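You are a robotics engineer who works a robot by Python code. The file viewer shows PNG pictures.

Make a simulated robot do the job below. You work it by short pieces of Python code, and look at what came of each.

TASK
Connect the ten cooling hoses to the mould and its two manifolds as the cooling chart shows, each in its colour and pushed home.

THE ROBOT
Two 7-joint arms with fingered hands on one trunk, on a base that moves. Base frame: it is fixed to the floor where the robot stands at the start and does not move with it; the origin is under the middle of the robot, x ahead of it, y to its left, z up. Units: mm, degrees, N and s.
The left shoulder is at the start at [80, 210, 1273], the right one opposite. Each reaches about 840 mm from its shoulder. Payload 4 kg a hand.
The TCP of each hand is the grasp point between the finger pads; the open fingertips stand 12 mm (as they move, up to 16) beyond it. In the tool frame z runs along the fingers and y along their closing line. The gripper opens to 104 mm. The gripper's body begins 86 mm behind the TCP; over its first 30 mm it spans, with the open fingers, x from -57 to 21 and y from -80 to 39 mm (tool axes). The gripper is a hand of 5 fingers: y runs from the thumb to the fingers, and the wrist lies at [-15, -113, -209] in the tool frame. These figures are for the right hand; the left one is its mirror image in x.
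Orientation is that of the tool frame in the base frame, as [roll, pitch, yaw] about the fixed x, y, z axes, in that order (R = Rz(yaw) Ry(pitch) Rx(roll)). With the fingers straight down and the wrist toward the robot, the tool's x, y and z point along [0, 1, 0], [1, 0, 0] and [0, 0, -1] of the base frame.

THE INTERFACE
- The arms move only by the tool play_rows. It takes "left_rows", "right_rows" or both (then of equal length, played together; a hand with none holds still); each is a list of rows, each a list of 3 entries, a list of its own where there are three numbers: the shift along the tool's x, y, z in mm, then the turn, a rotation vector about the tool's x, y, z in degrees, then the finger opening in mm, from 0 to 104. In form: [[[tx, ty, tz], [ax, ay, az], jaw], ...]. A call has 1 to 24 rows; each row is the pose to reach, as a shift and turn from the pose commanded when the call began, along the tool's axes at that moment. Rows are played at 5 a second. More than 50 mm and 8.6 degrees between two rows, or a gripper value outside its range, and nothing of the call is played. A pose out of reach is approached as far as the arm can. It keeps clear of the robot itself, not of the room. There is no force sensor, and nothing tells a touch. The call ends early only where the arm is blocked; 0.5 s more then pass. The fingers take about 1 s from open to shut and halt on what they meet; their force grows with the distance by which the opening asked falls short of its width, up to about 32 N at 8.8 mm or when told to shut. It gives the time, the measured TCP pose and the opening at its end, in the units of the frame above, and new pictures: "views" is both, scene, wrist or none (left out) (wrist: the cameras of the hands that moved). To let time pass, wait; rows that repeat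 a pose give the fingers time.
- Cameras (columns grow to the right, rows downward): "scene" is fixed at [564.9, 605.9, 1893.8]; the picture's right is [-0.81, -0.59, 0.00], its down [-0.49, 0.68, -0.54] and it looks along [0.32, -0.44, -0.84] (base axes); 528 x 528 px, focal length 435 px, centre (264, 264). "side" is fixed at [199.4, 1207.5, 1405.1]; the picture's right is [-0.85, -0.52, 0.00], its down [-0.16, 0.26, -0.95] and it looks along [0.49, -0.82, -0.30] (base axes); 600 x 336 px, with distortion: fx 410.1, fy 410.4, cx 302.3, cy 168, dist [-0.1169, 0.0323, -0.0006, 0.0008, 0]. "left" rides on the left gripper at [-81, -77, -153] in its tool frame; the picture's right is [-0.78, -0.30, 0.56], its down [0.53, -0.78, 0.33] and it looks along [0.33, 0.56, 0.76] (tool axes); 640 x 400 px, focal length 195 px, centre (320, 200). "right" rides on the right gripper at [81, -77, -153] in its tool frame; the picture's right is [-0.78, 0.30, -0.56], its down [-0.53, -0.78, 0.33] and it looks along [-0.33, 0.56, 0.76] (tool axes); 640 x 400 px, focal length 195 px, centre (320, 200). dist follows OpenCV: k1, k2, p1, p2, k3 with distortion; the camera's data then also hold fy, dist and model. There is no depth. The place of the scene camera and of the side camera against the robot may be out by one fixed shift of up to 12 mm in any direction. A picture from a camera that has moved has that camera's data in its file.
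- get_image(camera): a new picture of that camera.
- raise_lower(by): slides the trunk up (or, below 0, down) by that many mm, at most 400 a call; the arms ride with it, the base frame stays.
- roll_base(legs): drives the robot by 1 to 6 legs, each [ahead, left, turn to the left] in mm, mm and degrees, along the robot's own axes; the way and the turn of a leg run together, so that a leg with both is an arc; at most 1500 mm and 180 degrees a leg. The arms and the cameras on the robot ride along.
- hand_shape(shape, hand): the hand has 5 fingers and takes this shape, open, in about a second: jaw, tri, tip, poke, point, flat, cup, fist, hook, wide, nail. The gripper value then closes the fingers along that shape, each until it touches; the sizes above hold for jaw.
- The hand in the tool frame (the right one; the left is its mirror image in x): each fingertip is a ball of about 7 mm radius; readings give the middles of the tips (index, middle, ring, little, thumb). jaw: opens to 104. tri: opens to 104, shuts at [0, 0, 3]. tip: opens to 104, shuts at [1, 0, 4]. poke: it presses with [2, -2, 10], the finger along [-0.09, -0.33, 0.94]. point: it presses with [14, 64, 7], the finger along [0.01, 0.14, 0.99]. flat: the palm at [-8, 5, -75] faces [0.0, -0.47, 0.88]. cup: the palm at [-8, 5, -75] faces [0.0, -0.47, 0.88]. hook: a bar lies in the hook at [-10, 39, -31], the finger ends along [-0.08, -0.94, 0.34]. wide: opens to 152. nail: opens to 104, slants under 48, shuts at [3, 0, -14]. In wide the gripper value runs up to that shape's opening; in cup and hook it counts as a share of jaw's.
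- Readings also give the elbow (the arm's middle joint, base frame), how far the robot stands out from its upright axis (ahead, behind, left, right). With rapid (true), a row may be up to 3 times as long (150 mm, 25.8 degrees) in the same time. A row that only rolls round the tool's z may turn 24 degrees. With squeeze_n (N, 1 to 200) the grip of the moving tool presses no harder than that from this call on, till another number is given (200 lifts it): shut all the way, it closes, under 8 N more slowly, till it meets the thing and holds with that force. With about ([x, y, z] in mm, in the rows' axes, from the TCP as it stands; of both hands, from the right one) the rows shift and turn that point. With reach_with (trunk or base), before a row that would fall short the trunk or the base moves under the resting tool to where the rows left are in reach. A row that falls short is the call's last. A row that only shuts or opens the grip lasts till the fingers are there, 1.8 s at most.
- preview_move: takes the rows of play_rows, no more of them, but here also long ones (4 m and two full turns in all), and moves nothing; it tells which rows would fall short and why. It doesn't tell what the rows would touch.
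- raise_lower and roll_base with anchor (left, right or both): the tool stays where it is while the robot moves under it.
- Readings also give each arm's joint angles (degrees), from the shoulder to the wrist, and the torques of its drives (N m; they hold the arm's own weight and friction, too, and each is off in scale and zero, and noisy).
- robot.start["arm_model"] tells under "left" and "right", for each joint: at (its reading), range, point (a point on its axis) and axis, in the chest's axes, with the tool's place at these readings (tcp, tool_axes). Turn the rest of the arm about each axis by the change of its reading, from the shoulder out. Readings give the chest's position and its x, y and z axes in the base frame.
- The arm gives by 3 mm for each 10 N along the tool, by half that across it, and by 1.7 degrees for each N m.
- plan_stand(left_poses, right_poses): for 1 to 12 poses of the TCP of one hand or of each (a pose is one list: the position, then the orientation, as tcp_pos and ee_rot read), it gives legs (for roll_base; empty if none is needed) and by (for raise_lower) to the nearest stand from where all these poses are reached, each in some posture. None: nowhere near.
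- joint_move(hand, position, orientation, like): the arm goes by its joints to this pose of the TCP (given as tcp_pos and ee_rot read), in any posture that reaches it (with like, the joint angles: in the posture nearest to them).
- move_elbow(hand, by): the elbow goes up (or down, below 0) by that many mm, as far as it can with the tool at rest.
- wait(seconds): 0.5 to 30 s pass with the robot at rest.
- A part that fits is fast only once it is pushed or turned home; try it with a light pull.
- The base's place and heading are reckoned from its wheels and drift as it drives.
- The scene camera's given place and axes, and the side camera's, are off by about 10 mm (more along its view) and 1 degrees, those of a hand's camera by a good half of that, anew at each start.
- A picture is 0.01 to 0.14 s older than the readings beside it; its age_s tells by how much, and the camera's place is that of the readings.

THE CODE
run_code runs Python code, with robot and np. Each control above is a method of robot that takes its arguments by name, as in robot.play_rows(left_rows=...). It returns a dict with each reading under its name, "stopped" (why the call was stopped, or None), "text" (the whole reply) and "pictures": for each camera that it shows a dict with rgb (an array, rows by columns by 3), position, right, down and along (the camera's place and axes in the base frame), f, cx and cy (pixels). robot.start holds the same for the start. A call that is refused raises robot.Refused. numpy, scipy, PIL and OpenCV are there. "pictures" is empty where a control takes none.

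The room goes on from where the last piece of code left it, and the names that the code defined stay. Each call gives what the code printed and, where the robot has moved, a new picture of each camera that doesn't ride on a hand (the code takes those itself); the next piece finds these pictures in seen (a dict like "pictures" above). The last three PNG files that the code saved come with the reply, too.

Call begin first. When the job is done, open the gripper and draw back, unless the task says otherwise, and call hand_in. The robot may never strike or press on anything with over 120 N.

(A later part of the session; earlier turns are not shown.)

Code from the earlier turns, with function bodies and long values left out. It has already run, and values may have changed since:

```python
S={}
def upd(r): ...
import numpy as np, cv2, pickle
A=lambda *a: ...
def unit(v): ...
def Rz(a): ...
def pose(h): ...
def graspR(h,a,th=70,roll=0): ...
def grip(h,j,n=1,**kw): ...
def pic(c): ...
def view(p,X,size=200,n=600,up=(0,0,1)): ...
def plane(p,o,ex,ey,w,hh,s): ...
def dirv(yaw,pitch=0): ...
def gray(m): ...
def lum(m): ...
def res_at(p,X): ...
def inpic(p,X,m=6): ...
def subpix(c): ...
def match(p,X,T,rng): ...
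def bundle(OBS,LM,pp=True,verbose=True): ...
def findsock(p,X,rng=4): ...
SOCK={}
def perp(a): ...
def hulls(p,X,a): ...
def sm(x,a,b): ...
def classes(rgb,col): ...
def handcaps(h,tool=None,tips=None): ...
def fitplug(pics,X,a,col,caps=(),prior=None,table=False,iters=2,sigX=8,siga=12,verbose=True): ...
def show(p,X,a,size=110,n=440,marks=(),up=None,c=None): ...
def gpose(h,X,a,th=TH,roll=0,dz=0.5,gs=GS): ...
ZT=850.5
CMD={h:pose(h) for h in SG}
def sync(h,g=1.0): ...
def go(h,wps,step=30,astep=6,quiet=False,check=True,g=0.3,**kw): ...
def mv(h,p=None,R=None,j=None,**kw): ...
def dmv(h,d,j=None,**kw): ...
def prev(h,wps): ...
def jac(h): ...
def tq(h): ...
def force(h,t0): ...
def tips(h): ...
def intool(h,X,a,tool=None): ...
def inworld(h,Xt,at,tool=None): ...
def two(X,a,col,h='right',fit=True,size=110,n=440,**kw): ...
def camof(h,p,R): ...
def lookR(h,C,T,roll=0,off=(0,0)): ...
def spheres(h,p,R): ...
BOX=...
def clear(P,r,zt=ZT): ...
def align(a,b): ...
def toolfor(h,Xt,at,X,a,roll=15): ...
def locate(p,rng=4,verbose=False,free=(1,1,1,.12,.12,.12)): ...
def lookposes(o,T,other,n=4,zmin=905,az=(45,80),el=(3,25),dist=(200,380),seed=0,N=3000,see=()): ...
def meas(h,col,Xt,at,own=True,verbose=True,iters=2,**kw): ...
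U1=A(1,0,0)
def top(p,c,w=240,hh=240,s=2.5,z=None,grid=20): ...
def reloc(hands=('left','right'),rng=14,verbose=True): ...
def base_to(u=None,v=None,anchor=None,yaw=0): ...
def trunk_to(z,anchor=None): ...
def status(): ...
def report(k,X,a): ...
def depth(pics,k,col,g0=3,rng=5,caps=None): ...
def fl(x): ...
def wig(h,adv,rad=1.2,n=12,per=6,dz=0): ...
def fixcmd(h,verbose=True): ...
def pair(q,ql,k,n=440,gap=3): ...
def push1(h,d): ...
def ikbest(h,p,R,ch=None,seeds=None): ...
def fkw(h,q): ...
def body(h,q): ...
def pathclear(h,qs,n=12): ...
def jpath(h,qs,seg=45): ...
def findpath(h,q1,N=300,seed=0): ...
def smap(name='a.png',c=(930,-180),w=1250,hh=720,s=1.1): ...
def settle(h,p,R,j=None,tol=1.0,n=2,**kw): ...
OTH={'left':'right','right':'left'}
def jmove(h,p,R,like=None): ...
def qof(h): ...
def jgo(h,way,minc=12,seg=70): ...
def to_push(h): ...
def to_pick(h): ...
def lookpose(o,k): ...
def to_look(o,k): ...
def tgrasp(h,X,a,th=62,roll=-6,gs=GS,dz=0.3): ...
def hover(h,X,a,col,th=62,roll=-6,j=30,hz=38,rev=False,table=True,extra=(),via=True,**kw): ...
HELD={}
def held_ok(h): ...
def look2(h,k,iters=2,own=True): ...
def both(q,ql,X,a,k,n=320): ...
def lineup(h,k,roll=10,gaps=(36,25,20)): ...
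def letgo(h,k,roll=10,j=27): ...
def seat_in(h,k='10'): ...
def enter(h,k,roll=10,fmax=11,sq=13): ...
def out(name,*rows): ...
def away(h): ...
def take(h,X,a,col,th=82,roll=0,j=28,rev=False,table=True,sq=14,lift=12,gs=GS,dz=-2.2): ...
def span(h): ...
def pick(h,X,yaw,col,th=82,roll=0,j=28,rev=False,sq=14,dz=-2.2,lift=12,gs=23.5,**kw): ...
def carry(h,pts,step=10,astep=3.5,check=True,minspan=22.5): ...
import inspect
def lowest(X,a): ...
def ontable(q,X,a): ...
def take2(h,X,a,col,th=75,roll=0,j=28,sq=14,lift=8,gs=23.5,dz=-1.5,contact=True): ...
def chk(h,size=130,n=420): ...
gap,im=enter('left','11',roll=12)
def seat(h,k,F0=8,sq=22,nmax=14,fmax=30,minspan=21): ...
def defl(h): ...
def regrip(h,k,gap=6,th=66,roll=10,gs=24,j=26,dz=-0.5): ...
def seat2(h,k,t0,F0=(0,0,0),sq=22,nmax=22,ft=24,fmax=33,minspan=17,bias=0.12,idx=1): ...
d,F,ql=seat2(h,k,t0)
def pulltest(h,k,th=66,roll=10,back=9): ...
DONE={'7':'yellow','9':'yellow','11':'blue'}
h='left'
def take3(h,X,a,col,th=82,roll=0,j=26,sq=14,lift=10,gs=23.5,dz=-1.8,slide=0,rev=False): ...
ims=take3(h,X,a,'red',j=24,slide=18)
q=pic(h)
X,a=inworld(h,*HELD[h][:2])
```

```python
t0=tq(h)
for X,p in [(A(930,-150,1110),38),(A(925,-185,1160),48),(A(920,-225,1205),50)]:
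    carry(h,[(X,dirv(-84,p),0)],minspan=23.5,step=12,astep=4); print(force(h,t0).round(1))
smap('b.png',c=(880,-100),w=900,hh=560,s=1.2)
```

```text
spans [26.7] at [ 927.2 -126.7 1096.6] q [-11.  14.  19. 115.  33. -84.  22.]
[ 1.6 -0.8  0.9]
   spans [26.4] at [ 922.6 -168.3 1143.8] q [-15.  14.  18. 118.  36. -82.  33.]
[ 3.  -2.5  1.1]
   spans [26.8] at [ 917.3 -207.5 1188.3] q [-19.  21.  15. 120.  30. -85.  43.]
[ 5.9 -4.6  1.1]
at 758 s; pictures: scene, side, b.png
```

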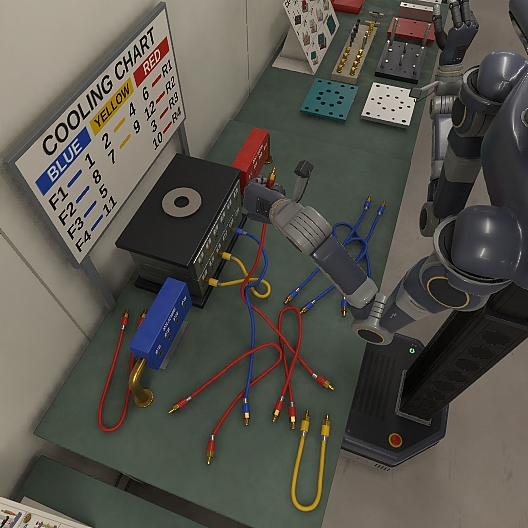

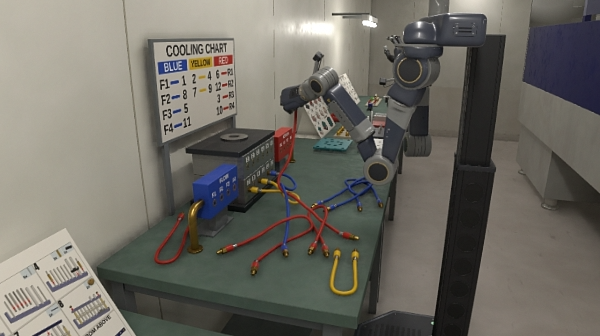

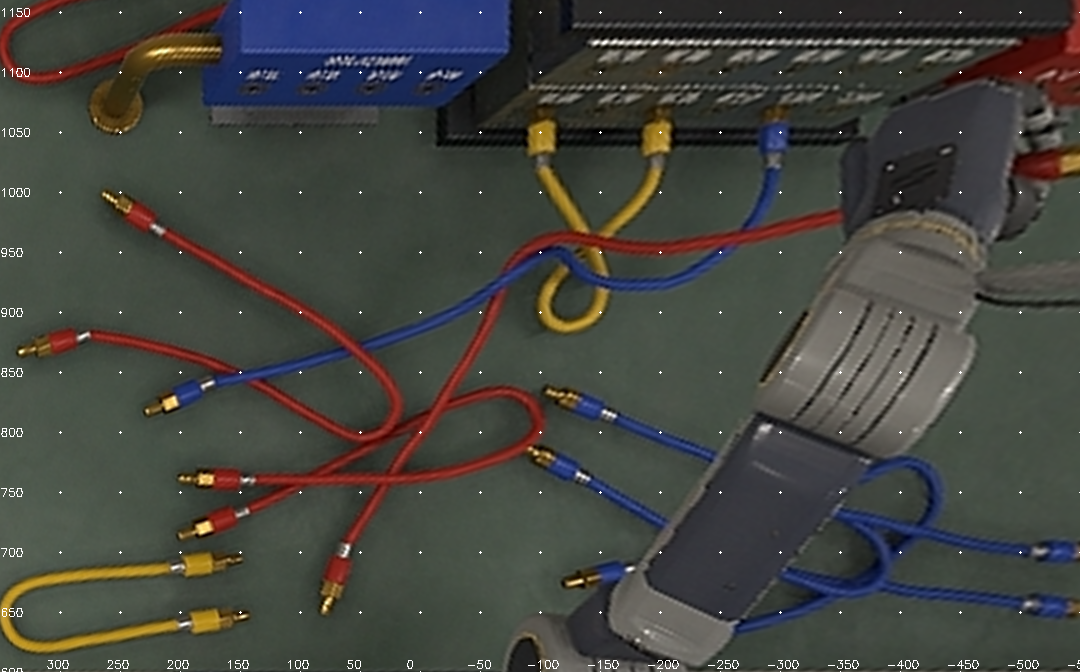

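```python
base_to(420,-400,anchor='left'); print(qof(h),span(h))
carry(h,[(A(915,-280,1225),dirv(-86,48),0),(A(910,-335,1240),dirv(-88,46),0),(A(905,-390,1250),dirv(-88,44),0)],minspan=23.5,step=12,astep=4)
smap('b.png',c=(880,-200),w=1100,hh=560,s=1.1)
```

```text
base [ 420.3 -394.4   -0.5] None
[   7.7   32.    27.1  106.2   49.9 -104.8   20.7] 26.85
   spans [25.8, 25.8, 25.8] at [ 902.8 -370.3 1235. ] q [ -12.   37.   11.  116.   31. -101.   42.]
at 768 s; pictures: scene, side, b.png
```

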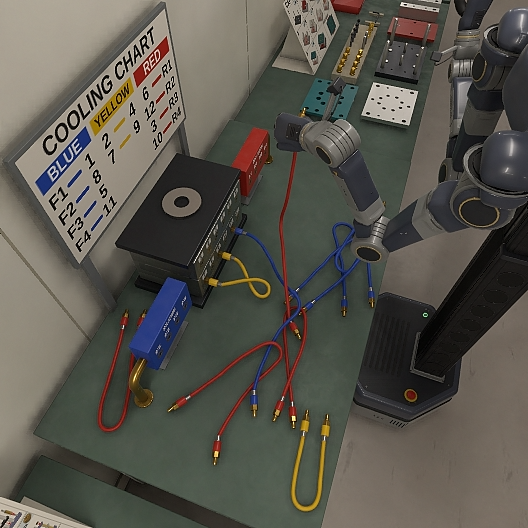

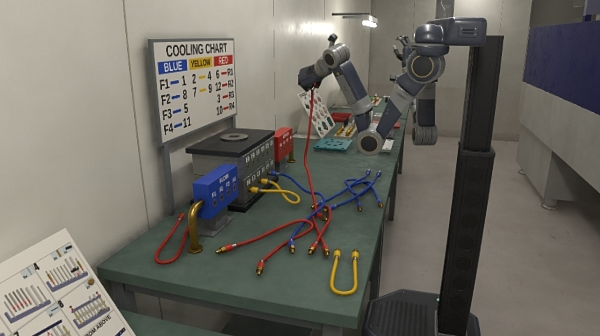

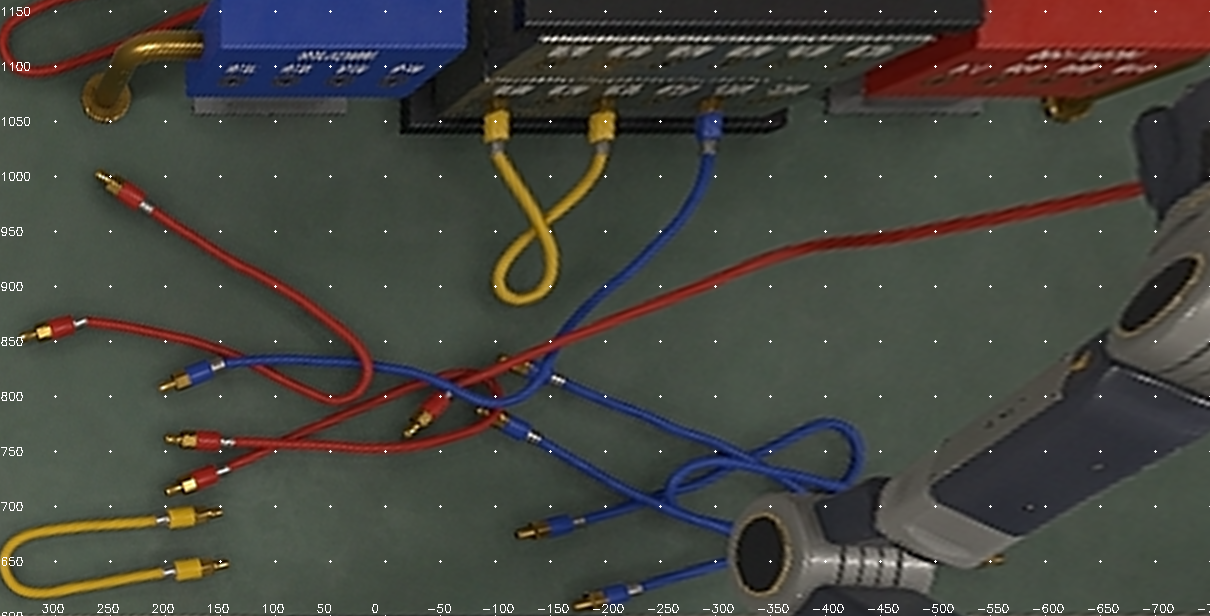

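```python
carry(h,[(A(905,-440,1255),dirv(-88,46),0),(A(905,-490,1262),dirv(-88,48),0)],minspan=23.5,step=10,astep=4)
smap('b.png',c=(880,-200),w=1100,hh=560,s=1.1)
```

```text
spans [25.8, 25.8] at [ 904.1 -473.2 1245. ] q [-24.  38.   4. 112.  21. -90.  53.]
at 772 s; pictures: scene, side, b.png
```

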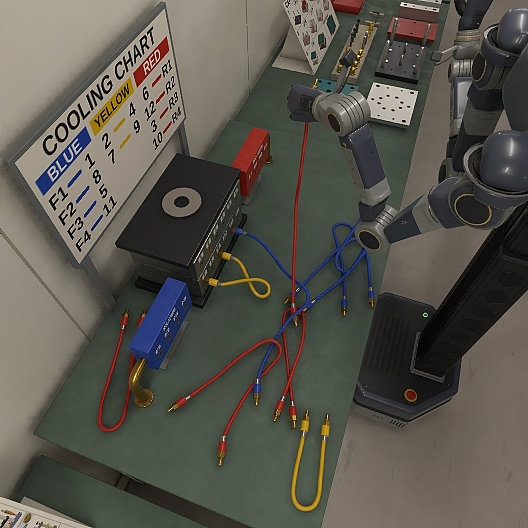

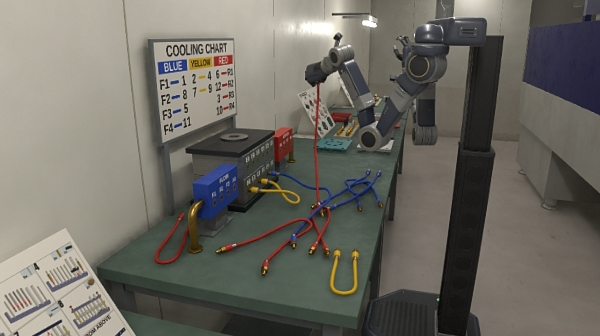

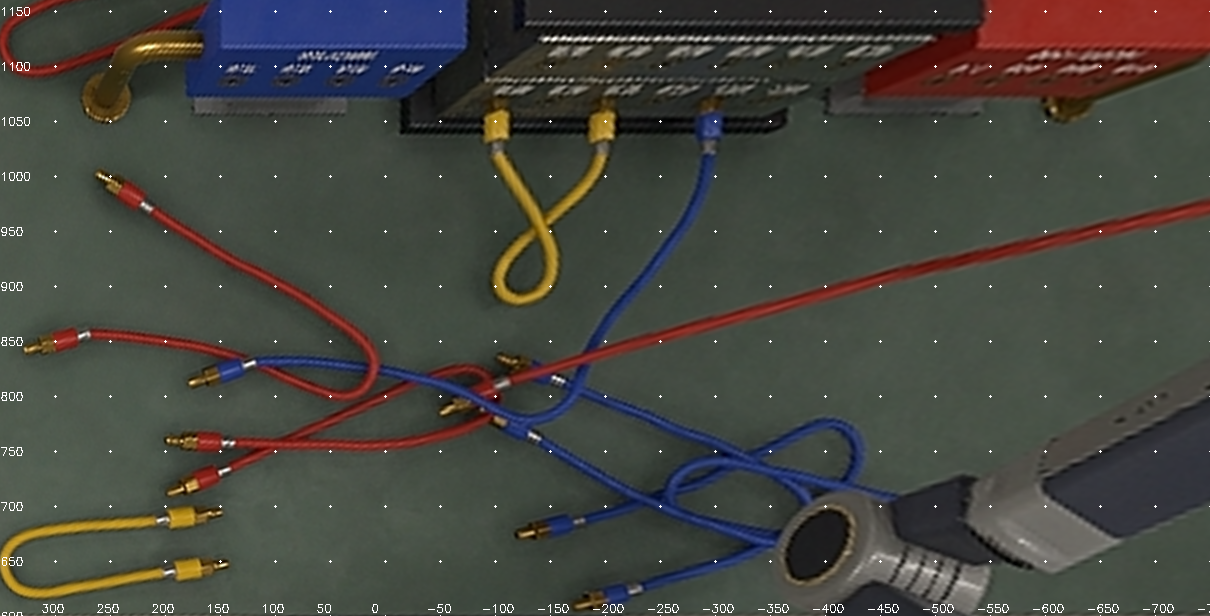

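```python
print(BOX)
base_to(420,-510,anchor='left'); print(qof(h),span(h))
carry(h,[(A(915,-540,1275),dirv(-86,50),0),(A(930,-590,1290),dirv(-84,52),0),(A(940,-640,1300),dirv(-82,52),0)],minspan=23.5,step=10,astep=4)
smap('b.png',c=(880,-200),w=1100,hh=560,s=1.1)
```

```text
[(array([1047., -333.,  850.]), array([1290.,  -38., 1043.])), (array([1044., -352., 1042.]), array([1290.,  -20., 1059.])), (array([1040., -352.,  850.]), array([1290.,  -20.,  868.])), (array([1048.,    8.,  925.]), array([1112.,  199., 1032.])), (array([1047., -571.,  925.]), array([1112., -380., 1032.])), (array([1062.,  199.,  850.]), array([1095.,  262.,  990.])), (array([1062., -635.,  850.]), array([1095., -571.,  990.])), (array([ 1255., -2000.,     0.]), array([2000., 2000., 3000.])), (array([1055.,   30.,  850.]), array([1105.,  180.,  925.])), (array([1055., -550.,  850.]), array([1105., -400.,  925.])), (array([1080.,  480.,  700.]), array([1290., 1000., 1040.]))]
base [ 416.7 -508.3   -0.5] None
[  -9.3   37.    13.8  116.1   36.3 -101.    41.6] 26.65
   spans [26.6, 26.6, 27.0] at [ 936.9 -623.3 1280.4] q [-28.  45.   2. 105.  12. -85.  62.]
at 780 s; pictures: scene, side, b.png
```

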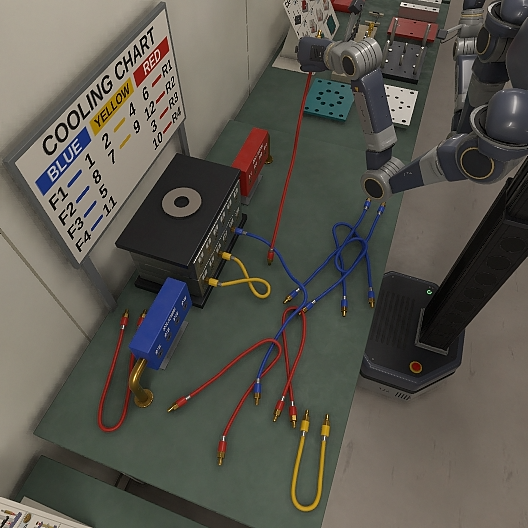

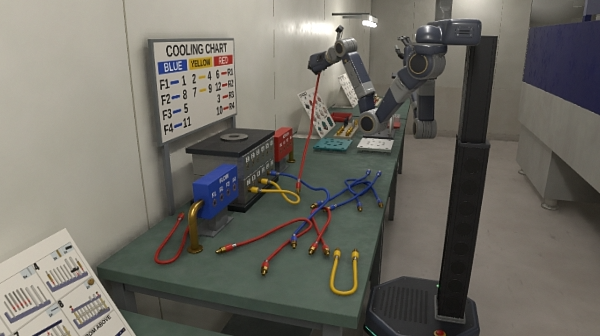

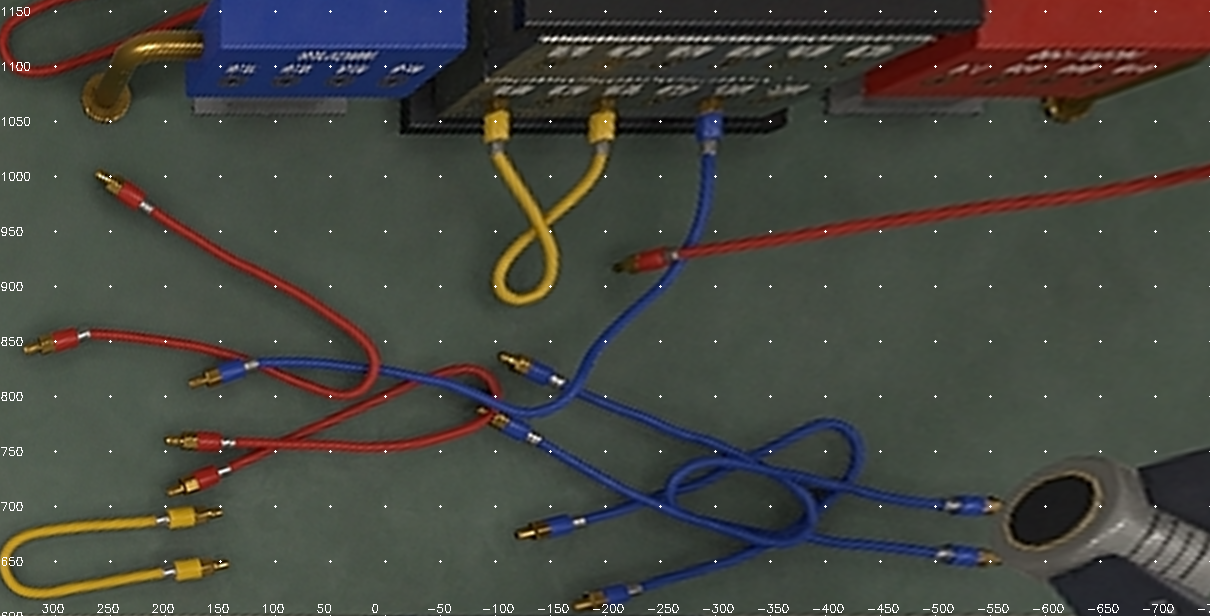

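```python
carry(h,[(A(930,-690,1320),dirv(-84,52),0),(A(915,-740,1325),dirv(-84,52),0)],minspan=23.5,step=10,astep=4)
im1=top(pic('scene'),(880,-400),800,500,1.0,grid=50)
carry(h,[(A(900,-760,1240),dirv(-84,48),0),(A(890,-760,1150),dirv(-82,40),0),(A(885,-740,1070),dirv(-76,30),0)],minspan=23.5,step=14,astep=4)
out('b.png',im1,top(pic('scene'),(880,-400),800,500,1.0,grid=50))
```

```text
spans [27.0, 27.0] at [ 912.7 -721.8 1306.8] q [-38.  53.  -3.  96.   4. -82.  71.]
   spans [27.0, 27.0, 27.8] at [ 878.5 -718.9 1059.1] q [-44.  29. -10.  89. -20. -73.  81.]
at 792 s; pictures: scene, side, b.png
```

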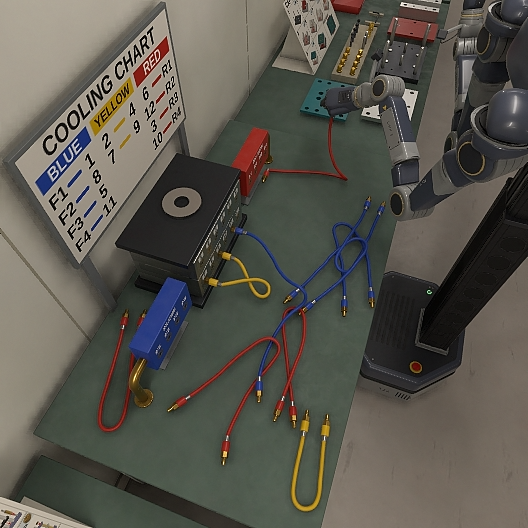

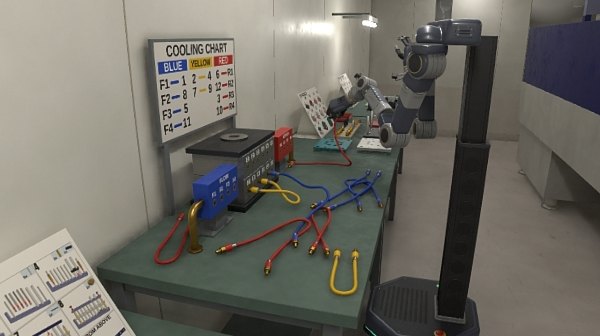

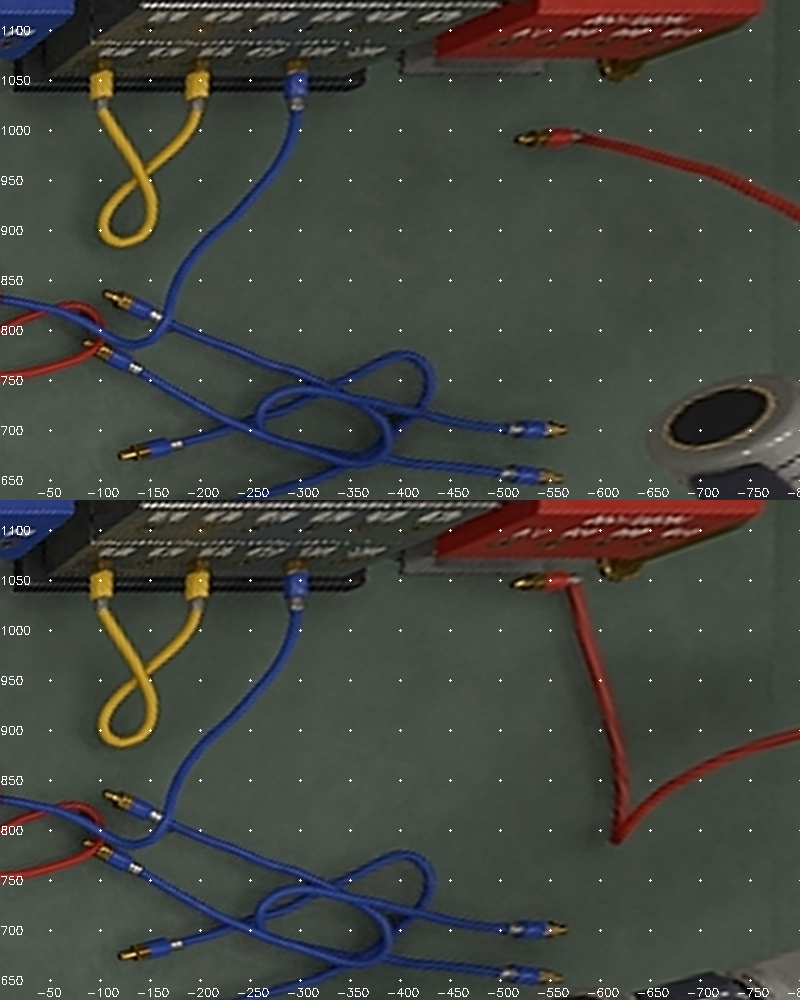

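```python
carry(h,[(A(880,-700,1100),dirv(-60,32),0),(A(880,-640,1125),dirv(-40,32),0),(A(880,-570,1130),dirv(-22,30),0),(A(880,-490,1115),dirv(-12,28),0)],minspan=23.5,step=14,astep=4)
im1=top(pic('scene'),(880,-400),800,500,1.0,grid=50)
base_to(430,-370,anchor='left'); print(qof(h),span(h))
carry(h,[(A(880,-410,1085),dirv(-5,24),0),(A(890,-330,1040),dirv(0,20),3)],minspan=23.5,step=14,astep=4)
out('b.png',im1,top(pic('scene'),(880,-400),800,500,1.0,grid=50))
```

```text
spans [26.4, 26.4, 24.9, 27.1] at [ 856.8 -483.4 1105.6] q [ -73.   29.   26.  104.  -68. -108.  103.]
base [ 429.7 -374.8   -0.6] None
[ -78.    45.2   22.    76.8  -72.2 -110.9  119.9] 25.9
   spans [26.6, 26.6] at [ 864.4 -327.9 1035.1] q [ -84.   33.   50.   96.  -72. -104.  111.]
at 807 s; pictures: scene, side, b.png
```

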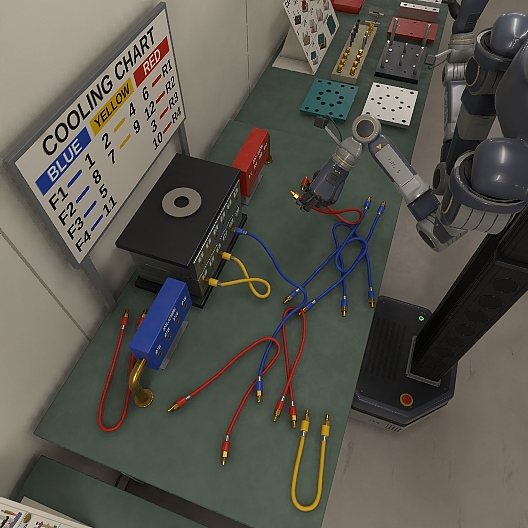

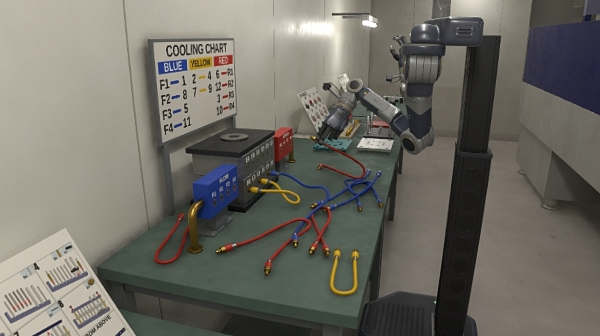

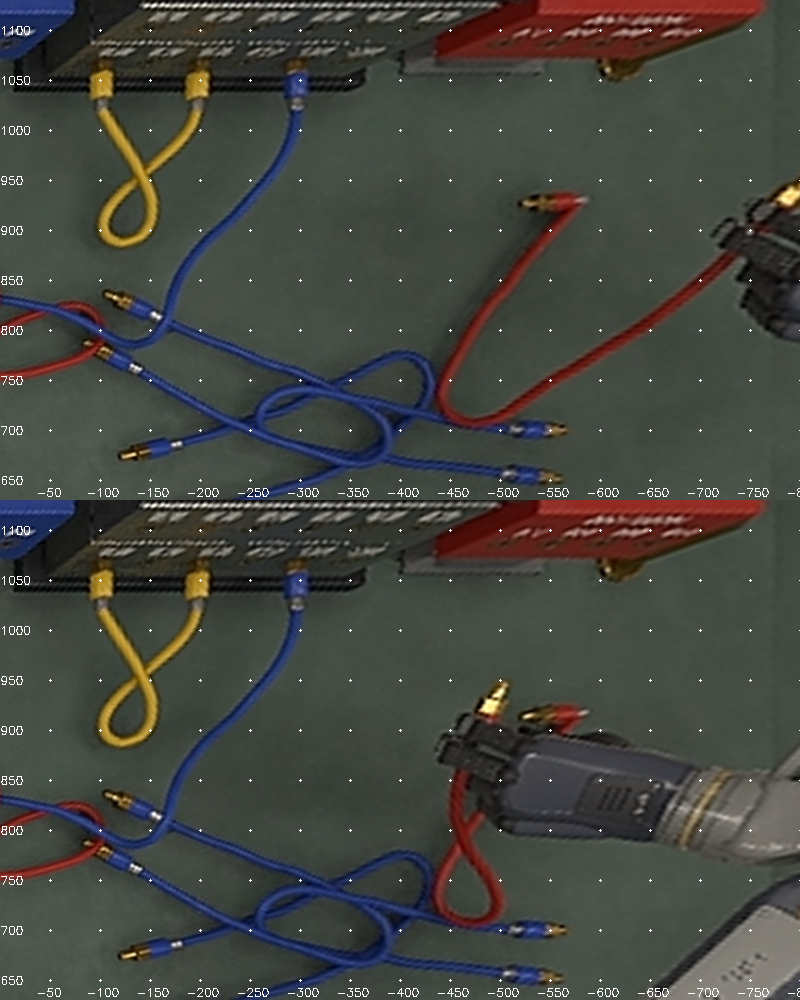

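```python
carry(h,[(A(915,-270,1000),dirv(0,14),6),(A(945,-225,965),dirv(0,8),10)],minspan=23.5,step=14,astep=4)
base_to(478,-245,anchor='left'); reloc(('left',)); status(); print(span(h))
q=pic(h); X,a=inworld(h,*HELD[h][:2]); out('a.png',[show(q,X,a,size=130,n=400),q['rgb']]); smap('b.png',c=(880,-300),w=900,hh=560,s=1.1)
```

```text
spans [26.6, 25.4] at [ 921.6 -223.7  965.2] q [-64.  33.  60.  92. -56. -92.  90.]
base [ 481.9 -239.4   -0.5] None
reloc [9] [-3.73, 6.28, 0.3]
reloc [10] [-0.01, 0.1, -0.01]
right [ 696.7 -749.3 1386.8] q [ 68.  -5.   7. 122.  -9.  40.  34.] elbow [ 541.1 -400.6 1032.2]
left [ 917.8 -212.7  964.8] q [ -80.   37.   56.   85.  -62. -100.  110.] elbow [ 571.  -195.4 1080.9]
25.45
at 813 s; pictures: scene, side, a.png, b.png
```

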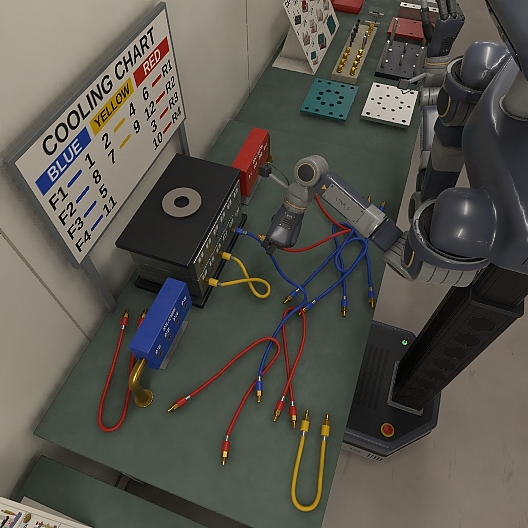

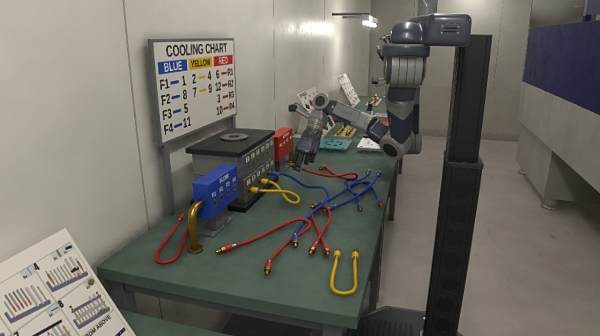

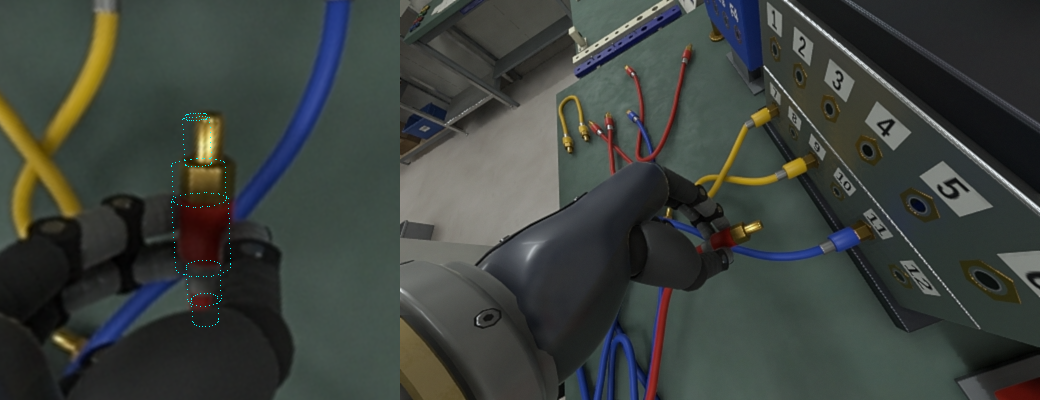

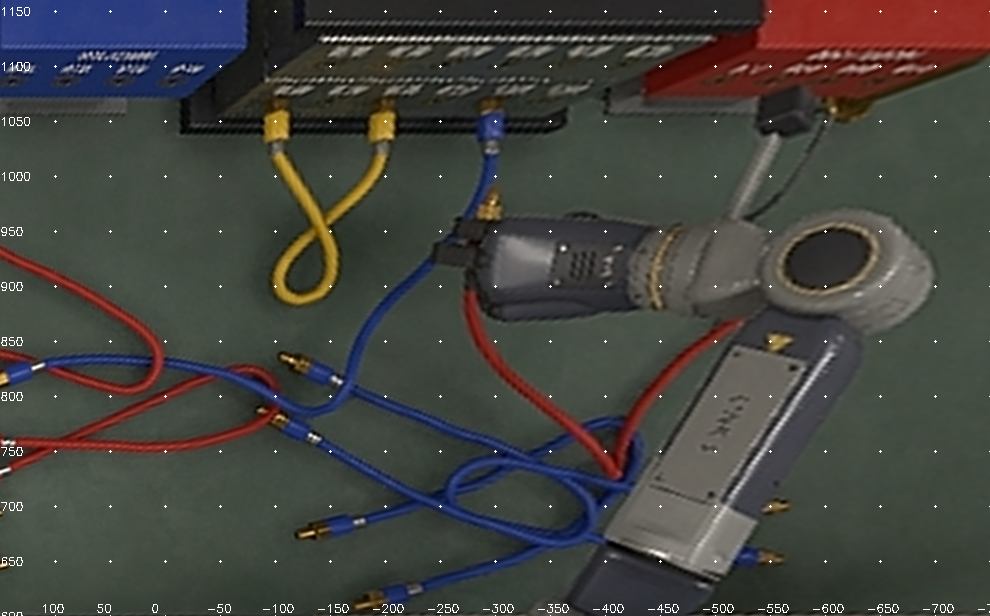

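```python
r=upd(robot.move_elbow(hand='left',by=-70)); status(); print(span(h))
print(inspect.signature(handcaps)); c=handcaps(h); print(len(c),c[0])
```

```text
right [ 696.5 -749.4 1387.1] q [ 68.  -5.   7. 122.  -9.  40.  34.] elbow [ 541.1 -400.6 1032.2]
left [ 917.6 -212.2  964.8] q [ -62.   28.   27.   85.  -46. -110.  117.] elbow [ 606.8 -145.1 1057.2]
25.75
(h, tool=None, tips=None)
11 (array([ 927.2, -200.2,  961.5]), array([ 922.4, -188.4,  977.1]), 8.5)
at 815 s; pictures: scene, side
```

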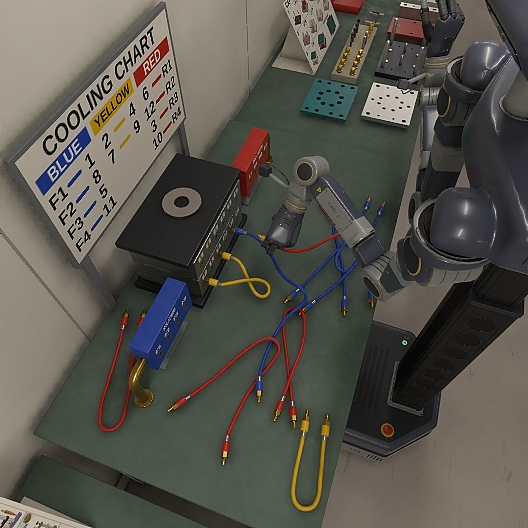

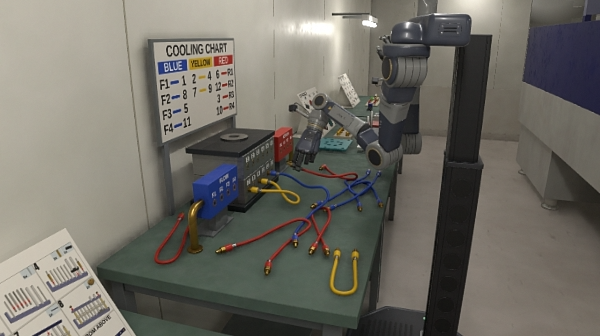

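```python
def segd(a0,a1,b0,b1):
    t=np.linspace(0,1,12)[:,None]; P=a0+(a1-a0)*t; d=b1-b0; s=np.clip((P-b0)@d/(d@d),0,1)[:,None]
    return np.linalg.norm(P-(b0+d*s),axis=1).min()
def room(h,k,th=66,roll=10,gs=31,gap=0,open_=21):
    tool=gpose(h,SOCK[k]-A(gap,0,0),U1,th=th,roll=roll,dz=-1,gs=gs); sx=1 if h=='left' else -1
    cs=handcaps(h,tool,[[-9*sx,open_,3.5],[9*sx,open_,3.5],[0,-open_,3]]); res={}
    for n in DONE:
        d=min(segd(c[0],c[1],SOCK[n],SOCK[n]-A(60,0,0))-c[2]-9.25 for c in cs)
        if d<25: res[n]=round(float(d),1)
    return res
for roll in (0,10,20): print(roll,room(h,'10',roll=roll),room(h,'10',roll=roll,th=80,gs=23))
def front(h,k,roll=12,gap=68):
    carry(h,[(SOCK[k]-A(gap+12,0,-10),U1,roll),(SOCK[k]-A(gap,0,0),U1,roll)],minspan=22)
    o=OTH[h]; to_push(o); to_look(o,k)
    X,a,Xt1,at1,q,ql=look2(h,k); HELD[h]=(Xt1,at1,HELD[h][2]); print('   sleeve centre in tool',Xt1-at1*23.5)
    return both(q,ql,X,a,k),q,ql
im,q,ql=front(h,'10')
out('a.png',[im,np.vstack([q['rgb'],ql['rgb']])])
```

```text
Traceback (most recent call last):
  File "code133", line 11, in <module>
    for roll in (0,10,20): print(roll,room(h,'10',roll=roll),room(h,'10',roll=roll,th=80,gs=23))
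                                      ~~~~^^^^^^^^^^^^^^^^^^
  File "code133", line 6, in room
    cs=handcaps(h,tool,[[-9*sx,open_,3.5],[9*sx,open_,3.5],[0,-open_,3]]); res={}
IndexError: index 4 is out of bounds for axis 0 with size 3
at 815 s; pictures: none, as the robot has not moved
```

```python
def room(h,k,th=66,roll=10,gs=31,gap=0,open_=21):
    tool=gpose(h,SOCK[k]-A(gap,0,0),U1,th=th,roll=roll,dz=-1,gs=gs); sx=1 if h=='left' else -1
    T=np.array(S[h+'_fingertips'],float).copy(); T[0]=[-9*sx,open_,3.5]; T[1]=[9*sx,open_,3.5]; T[4]=[0,-open_,3]
    cs=handcaps(h,tool,T); res={}
    for n in DONE:
        d=min(segd(c[0],c[1],SOCK[n],SOCK[n]-A(60,0,0))-c[2]-9.25 for c in cs)
        if d<25: res[n]=round(float(d),1)
    return res
print(S['left_fingertips'])
for roll in (0,10,20): print(roll,room(h,'10',roll=roll),room(h,'10',roll=roll,th=80,gs=23))
def front(h,k,roll=12,gap=68):
    carry(h,[(SOCK[k]-A(gap+12,0,-10),U1,roll),(SOCK[k]-A(gap,0,0),U1,roll)],minspan=22)
    o=OTH[h]; to_push(o); to_look(o,k)
    X,a,Xt1,at1,q,ql=look2(h,k); HELD[h]=(Xt1,at1,HELD[h][2]); print('   sleeve centre in tool',Xt1-at1*23.5)
    return both(q,ql,X,a,k),q,ql
im,q,ql=front(h,'10')
out('a.png',[im,np.vstack([q['rgb'],ql['rgb']])])
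```

```text
[[-8.8, 12.5, 3.8], [9.5, 12.6, 3.0], [24.7, -4.1, -66.7], [36.6, -6.3, -69.9], [-0.3, -13.2, 2.9]]
0 {'9': 1.0, '11': 3.7} {'9': 3.2, '11': 4.6}
10 {'9': -3.3, '11': 7.1} {'9': -2.1, '11': 7.1}
20 {'9': -6.5, '11': 8.9} {'9': -6.0, '11': 8.9}
   spans [26.0, 26.0] at [ 953.2 -209.8  915.6] q [ -54.   34.   30.   69.  -43. -103.  113.]
   10 gap 67.1 tip dv -6.7 dz 1.9 yaw -5.1 pitch 5.9 | th 87 side -6 w 13.1 lab 5/7
   sleeve centre in tool [-2.  -3.1  5.2]
at 821 s; pictures: scene, side, a.png
```

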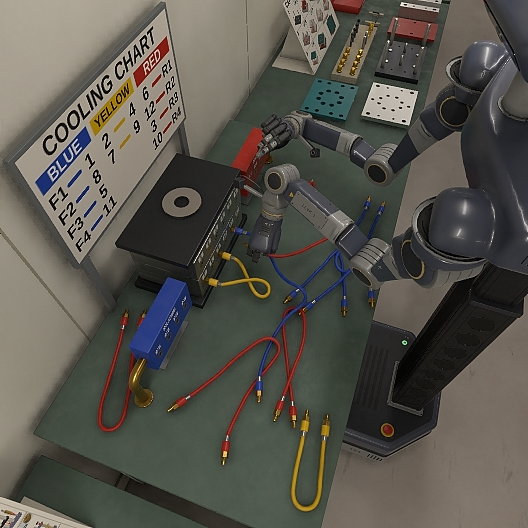

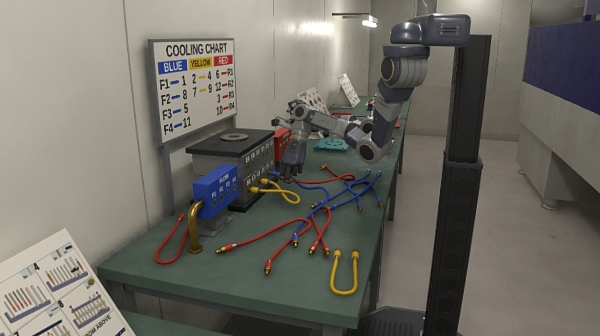

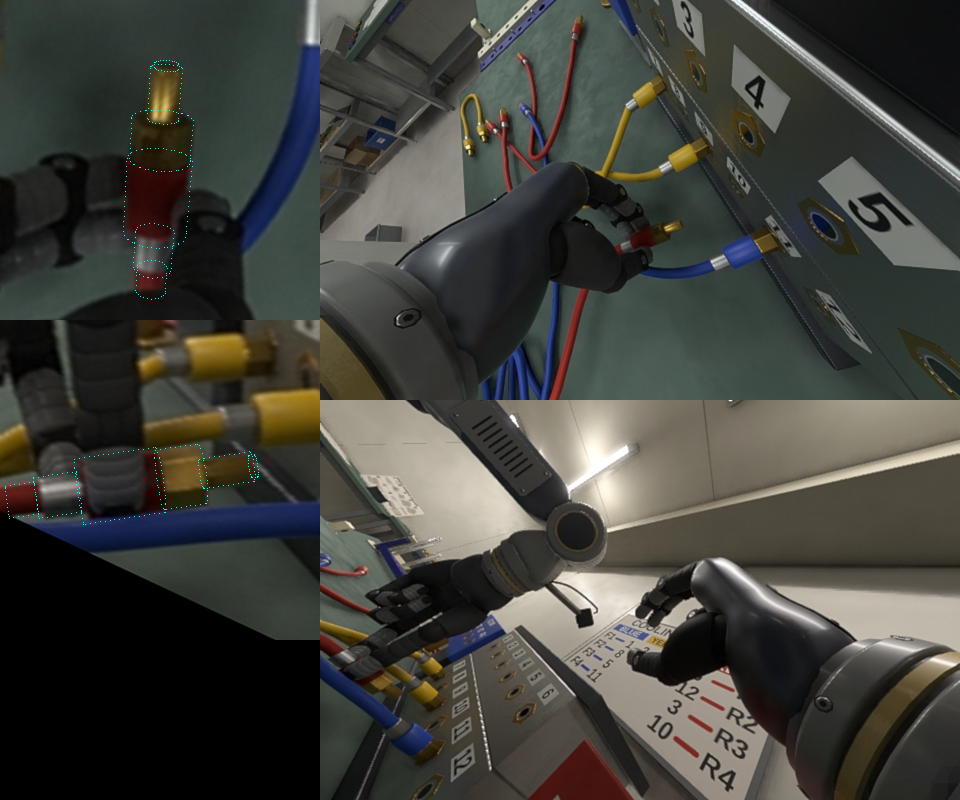

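```python
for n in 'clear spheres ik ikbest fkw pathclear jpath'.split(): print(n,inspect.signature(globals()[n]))
Xt,at,col=HELD[h]
def boxd(P):
    return min(np.linalg.norm(np.maximum(np.maximum(b0-P,P-b1),0)) for b0,b1 in BOX)
for roll in (5,10,15,20):
    p,R=toolfor(h,Xt,at,SOCK['10']-A(5,0,0),U1,roll)
    cam=p+R@A(-81,-77,-153); T=np.array(S[h+'_fingertips'],float); cs=handcaps(h,(p,R),T)
    print(roll,p,'cam',cam,round(boxd(cam),1),{n:round(float(min(segd(c[0],c[1],SOCK[n],SOCK[n]-A(60,0,0))-c[2]-9.25 for c in cs)),1) for n in('9','11')})
sp=spheres(h,qof(h)); print(type(sp),len(sp)); print(sp if len(sp)<4 else sp[-14:])
```

```text
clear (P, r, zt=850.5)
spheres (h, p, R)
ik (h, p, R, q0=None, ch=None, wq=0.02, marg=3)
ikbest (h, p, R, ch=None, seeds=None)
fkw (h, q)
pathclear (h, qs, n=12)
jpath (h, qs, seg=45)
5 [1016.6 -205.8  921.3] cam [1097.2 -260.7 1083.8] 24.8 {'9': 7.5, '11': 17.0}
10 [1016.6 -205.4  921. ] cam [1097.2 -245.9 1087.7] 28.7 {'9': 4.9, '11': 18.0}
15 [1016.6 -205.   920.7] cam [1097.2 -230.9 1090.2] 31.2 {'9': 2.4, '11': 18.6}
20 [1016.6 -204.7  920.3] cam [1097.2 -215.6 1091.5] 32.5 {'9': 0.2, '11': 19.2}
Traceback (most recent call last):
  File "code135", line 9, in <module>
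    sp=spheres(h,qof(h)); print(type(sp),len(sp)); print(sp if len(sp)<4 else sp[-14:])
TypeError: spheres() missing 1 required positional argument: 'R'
at 821 s; pictures: none, as the robot has not moved
```

```python
def clr(h,p,R):
    P,r=spheres(h,p,R); return [round(float(boxd(a)-b),0) for a,b in zip(P,r)]
p,R=toolfor(h,Xt,at,SOCK['10']-A(5,0,0),U1,8); print(clr(h,p,R),spheres(h,p,R)[1])
carry(h,[(SOCK['10']-A(66,0,0),U1,8)],minspan=22)
X,a,Xt1,at1,q,ql=look2(h,'10'); HELD[h]=(Xt1,at1,col)
r=lineup(h,'10',roll=8)
out('a.png',r); print(span(h))
```

```text
[14.0, 30.0, 18.0, 16.0, 12.0, 11.0, 17.0, 33.0, 42.0, 74.0, 60.0, 19.0, 12.0, 5.0, 44.0, 3.0, 37.0] [10. 10. 10. 12. 17. 20. 11. 11. 22. 12. 16. 30. 32. 42. 50. 24. 18.]
   spans [26.0] at [ 953.8 -206.1  919.1] q [ -50.   40.   30.   61.  -46. -108.  115.]
   10 gap 65.7 tip dv 2.3 dz 1.3 yaw -0.5 pitch 0.1 | th 87 side -7 w 13.1 lab 1/8
   10 gap 40.1 tip dv -20.5 dz 19.5 yaw -7.8 pitch 14.0 | th 100 side -16 w 12.4 lab 0/7
   10 gap 44.3 tip dv 3.7 dz -6.0 yaw 31.8 pitch -14.6 | th 89 side 17 w 12.4 lab 0/3
!! left stopped: None err [-10.9  -6.9   6.5] 0.9
clock: 827.1
left_tcp_pos: [1023.8, 68.8, 915.4]
left_ee_rot: [-172.3, -3.8, -169.7]
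left_gripper_width: 10.9
left_shape: tri
left_fingertips: [[-8.4, 8.4, 1.4], [11.0, 6.5, 1.3], [24.7, -4.1, -66.7], [36.6, -6.3, -69.9], [0.0, -17.9, 4.3]]
left_joint angles: [-38.6, 50.2, 26.8, 41.9, -47.3, -100.7,
Traceback (most recent call last):
  File "code136", line 6, in <module>
    r=lineup(h,'10',roll=8)
RuntimeError: move fell short
at 827 s; pictures: scene, side
```

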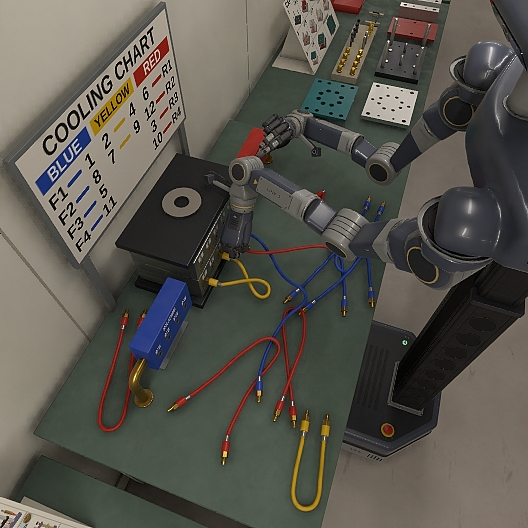

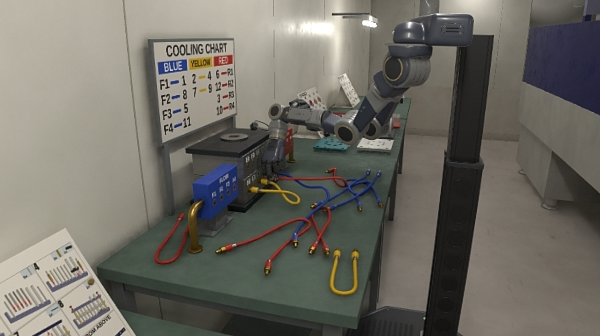

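```python
print(pose(h)[0],CMD[h][0],defl(h),tips(h))
ql0=pic('right')
sync(h); dmv(h,[-25,0,6],step=8,g=0,quiet=True,check=False)
print(pose(h)[0],tips(h),span(h))
ql=locate(pic('right')); q=pic(h)
out('a.png',[view(x,SOCK['10']-A(40,0,0),200,500) for x in(ql0,ql)],[ql['rgb'],q['rgb']])
```

```text
[1009.  -193.8  915.4] [1009.  -193.8  915.4] (array([0., 0., 0.]), array([-0.,  0., -0.])) [[-8.4, 8.4, 1.4], [11.0, 6.5, 1.3], [0.0, -17.9, 4.3]]
!! left stopped: None err [12.7  5.4 -4.4] 1.3
clock: 828.2
left_tcp_pos: [1010.5, 71.0, 917.0]
left_ee_rot: [-172.0, -2.7, -170.4]
left_gripper_width: 11.1
left_shape: tri
left_fingertips: [[-7.2, 9.8, 3.5], [8.9, 8.0, 2.2], [24.7, -4.1, -66.7], [36.6, -6.3, -69.9], [0.0, -17.1, 2.9]]
left_joint angles: [-41.7, 45.3, 27.0, 51.4, -46.5, -102.9, 
Traceback (most recent call last):
  File "code137", line 3, in <module>
    sync(h); dmv(h,[-25,0,6],step=8,g=0,quiet=True,check=False)
             ~~~^^^^^^^^^^^^^^^^^^^^^^^^^^^^^^^^^^^^^^^^^^^^^^^
RuntimeError: move fell short
at 828 s; pictures: scene, side
```

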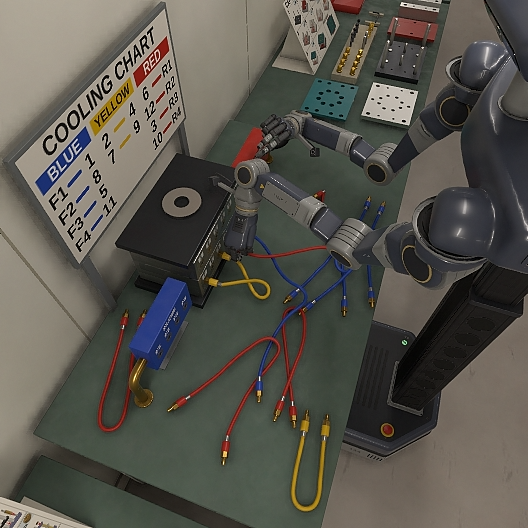

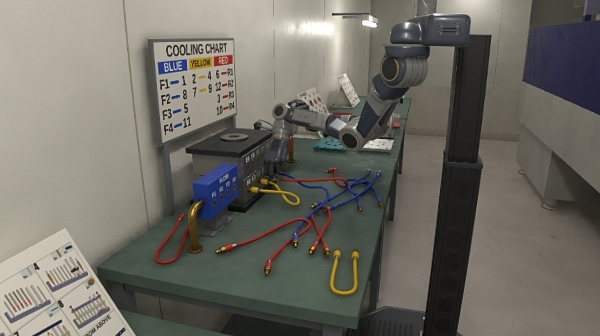

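```python
sync(h); print(pose(h)[0],tips(h),span(h))
ql=locate(pic('right')); q=pic(h)
out('a.png',[view(x,SOCK['10']-A(40,0,0),200,560) for x in(ql0,ql)],[ql['rgb'],q['rgb']])
```

```text
[ 996.7 -188.4  917. ] [[-7.2, 9.8, 3.5], [8.9, 8.0, 2.2], [0.0, -17.1, 2.9]] 26.0
Traceback (most recent call last):
  File "code138", line 3, in <module>
    out('a.png',[view(x,SOCK['10']-A(40,0,0),200,560) for x in(ql0,ql)],[ql['rgb'],q['rgb']])
    ~~~^^^^^^^^^^^^^^^^^^^^^^^^^^^^^^^^^^^^^^^^^^^^^^^^^^^^^^^^^^^^^^^^^^^^^^^^^^^^^^^^^^^^^^
  File "code89", line 6, in out
    hh=max(x.shape[0] for x in r); r=np.hstack([np.pad(x,((0,hh-x.shape[0]),(0,0),(0,0))) for x in r])
  File "code89", line 6, in <genexpr>
    hh=max(x.shape[0] for x in r); r=np.hstack([np.pad(x,((0,hh-x.shape[0]),(0,0),(0,0))) for x in r])
           ^^^^^^^
AttributeError: 'dict' object has no attribute 'shape'
at 828 s; pictures: none, as the robot has not moved
```

```python
out('a.png',[view(x,SOCK['10']-A(40,0,0),200,560)['rgb'] for x in(ql0,ql)],[ql['rgb'],q['rgb']])
```

```text
at 828 s; pictures: a.png
```

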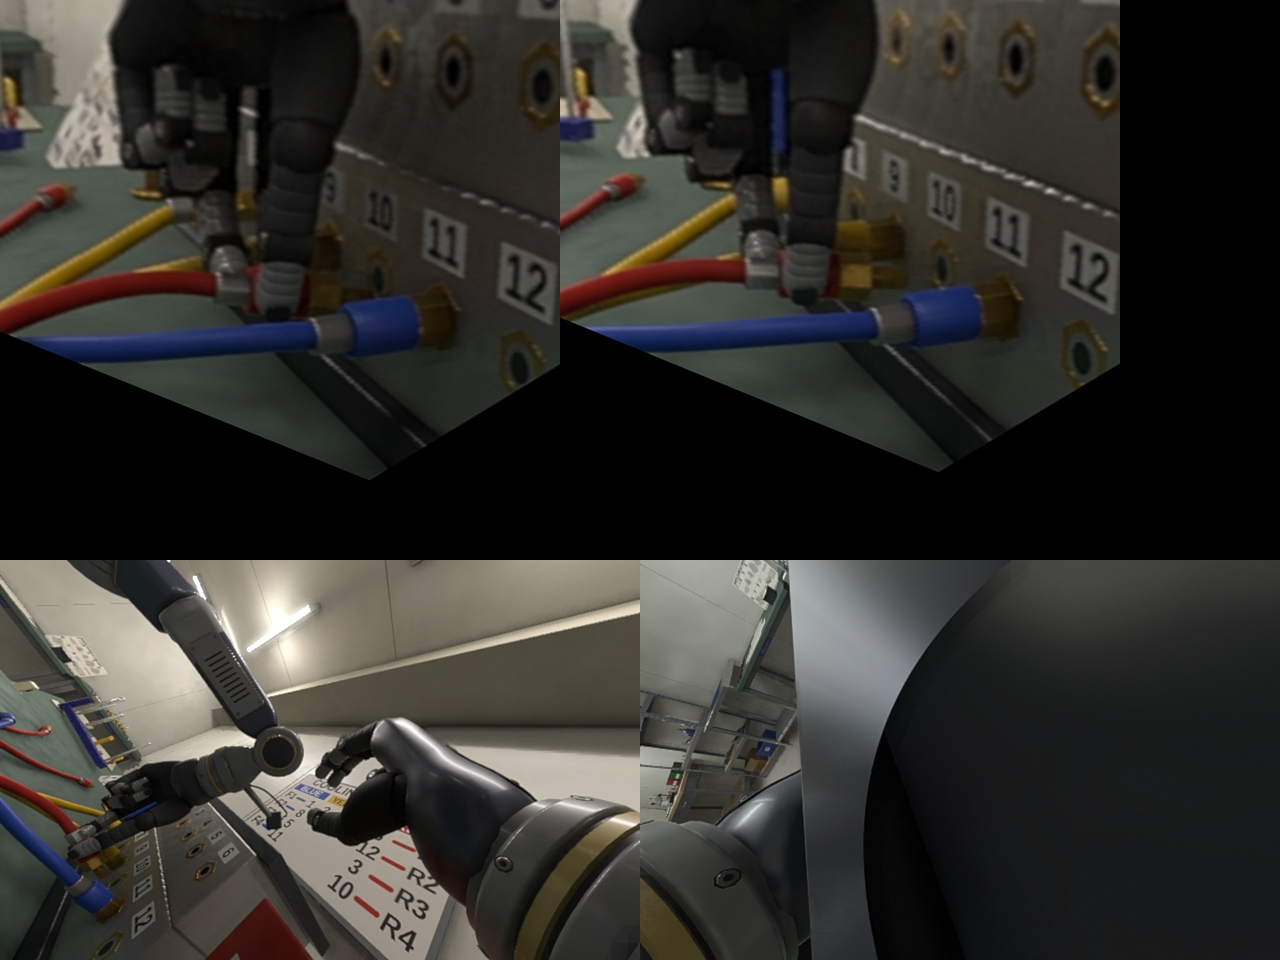

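```python
HELD[h]=(Xt1,at1,'red')
dmv(h,[-20,-12,4],step=8,g=0,quiet=True,check=False)
carry(h,[(SOCK['10']-A(70,0,0),U1,8)],minspan=22)
X,a,Xt2,at2,q,ql=look2(h,'10'); print(Xt1,at1,Xt2,at2)
ps=pic('scene'); pd=pic('side')
out('a.png',[both(q,ql,X,a,'10'),top(ps,(1150,-186),260,240,2.5,z=1059),view(pd,A(1150,-186,1065),300,500)['rgb']])
print(depth([ql],'9','yellow',2,5),depth([ql],'11','blue',2,5))
```

```text
spans [26.6] at [ 948.8 -206.3  918.7] q [ -50.   40.   29.   61.  -46. -110.  116.]
   10 gap 71.3 tip dv 3.4 dz 0.0 yaw 3.3 pitch -0.1 | th 87 side -3 w 11.6 lab 2/8
[-26.2  -3.4   4.6] [-1.  -0.1  0.1] [-25.4  -1.    4.1] [-1.  -0.1  0. ]
[(np.float64(1.0), np.float64(1.0))] [(np.float64(0.2), np.float64(0.5))]
at 831 s; pictures: scene, side, a.png
```

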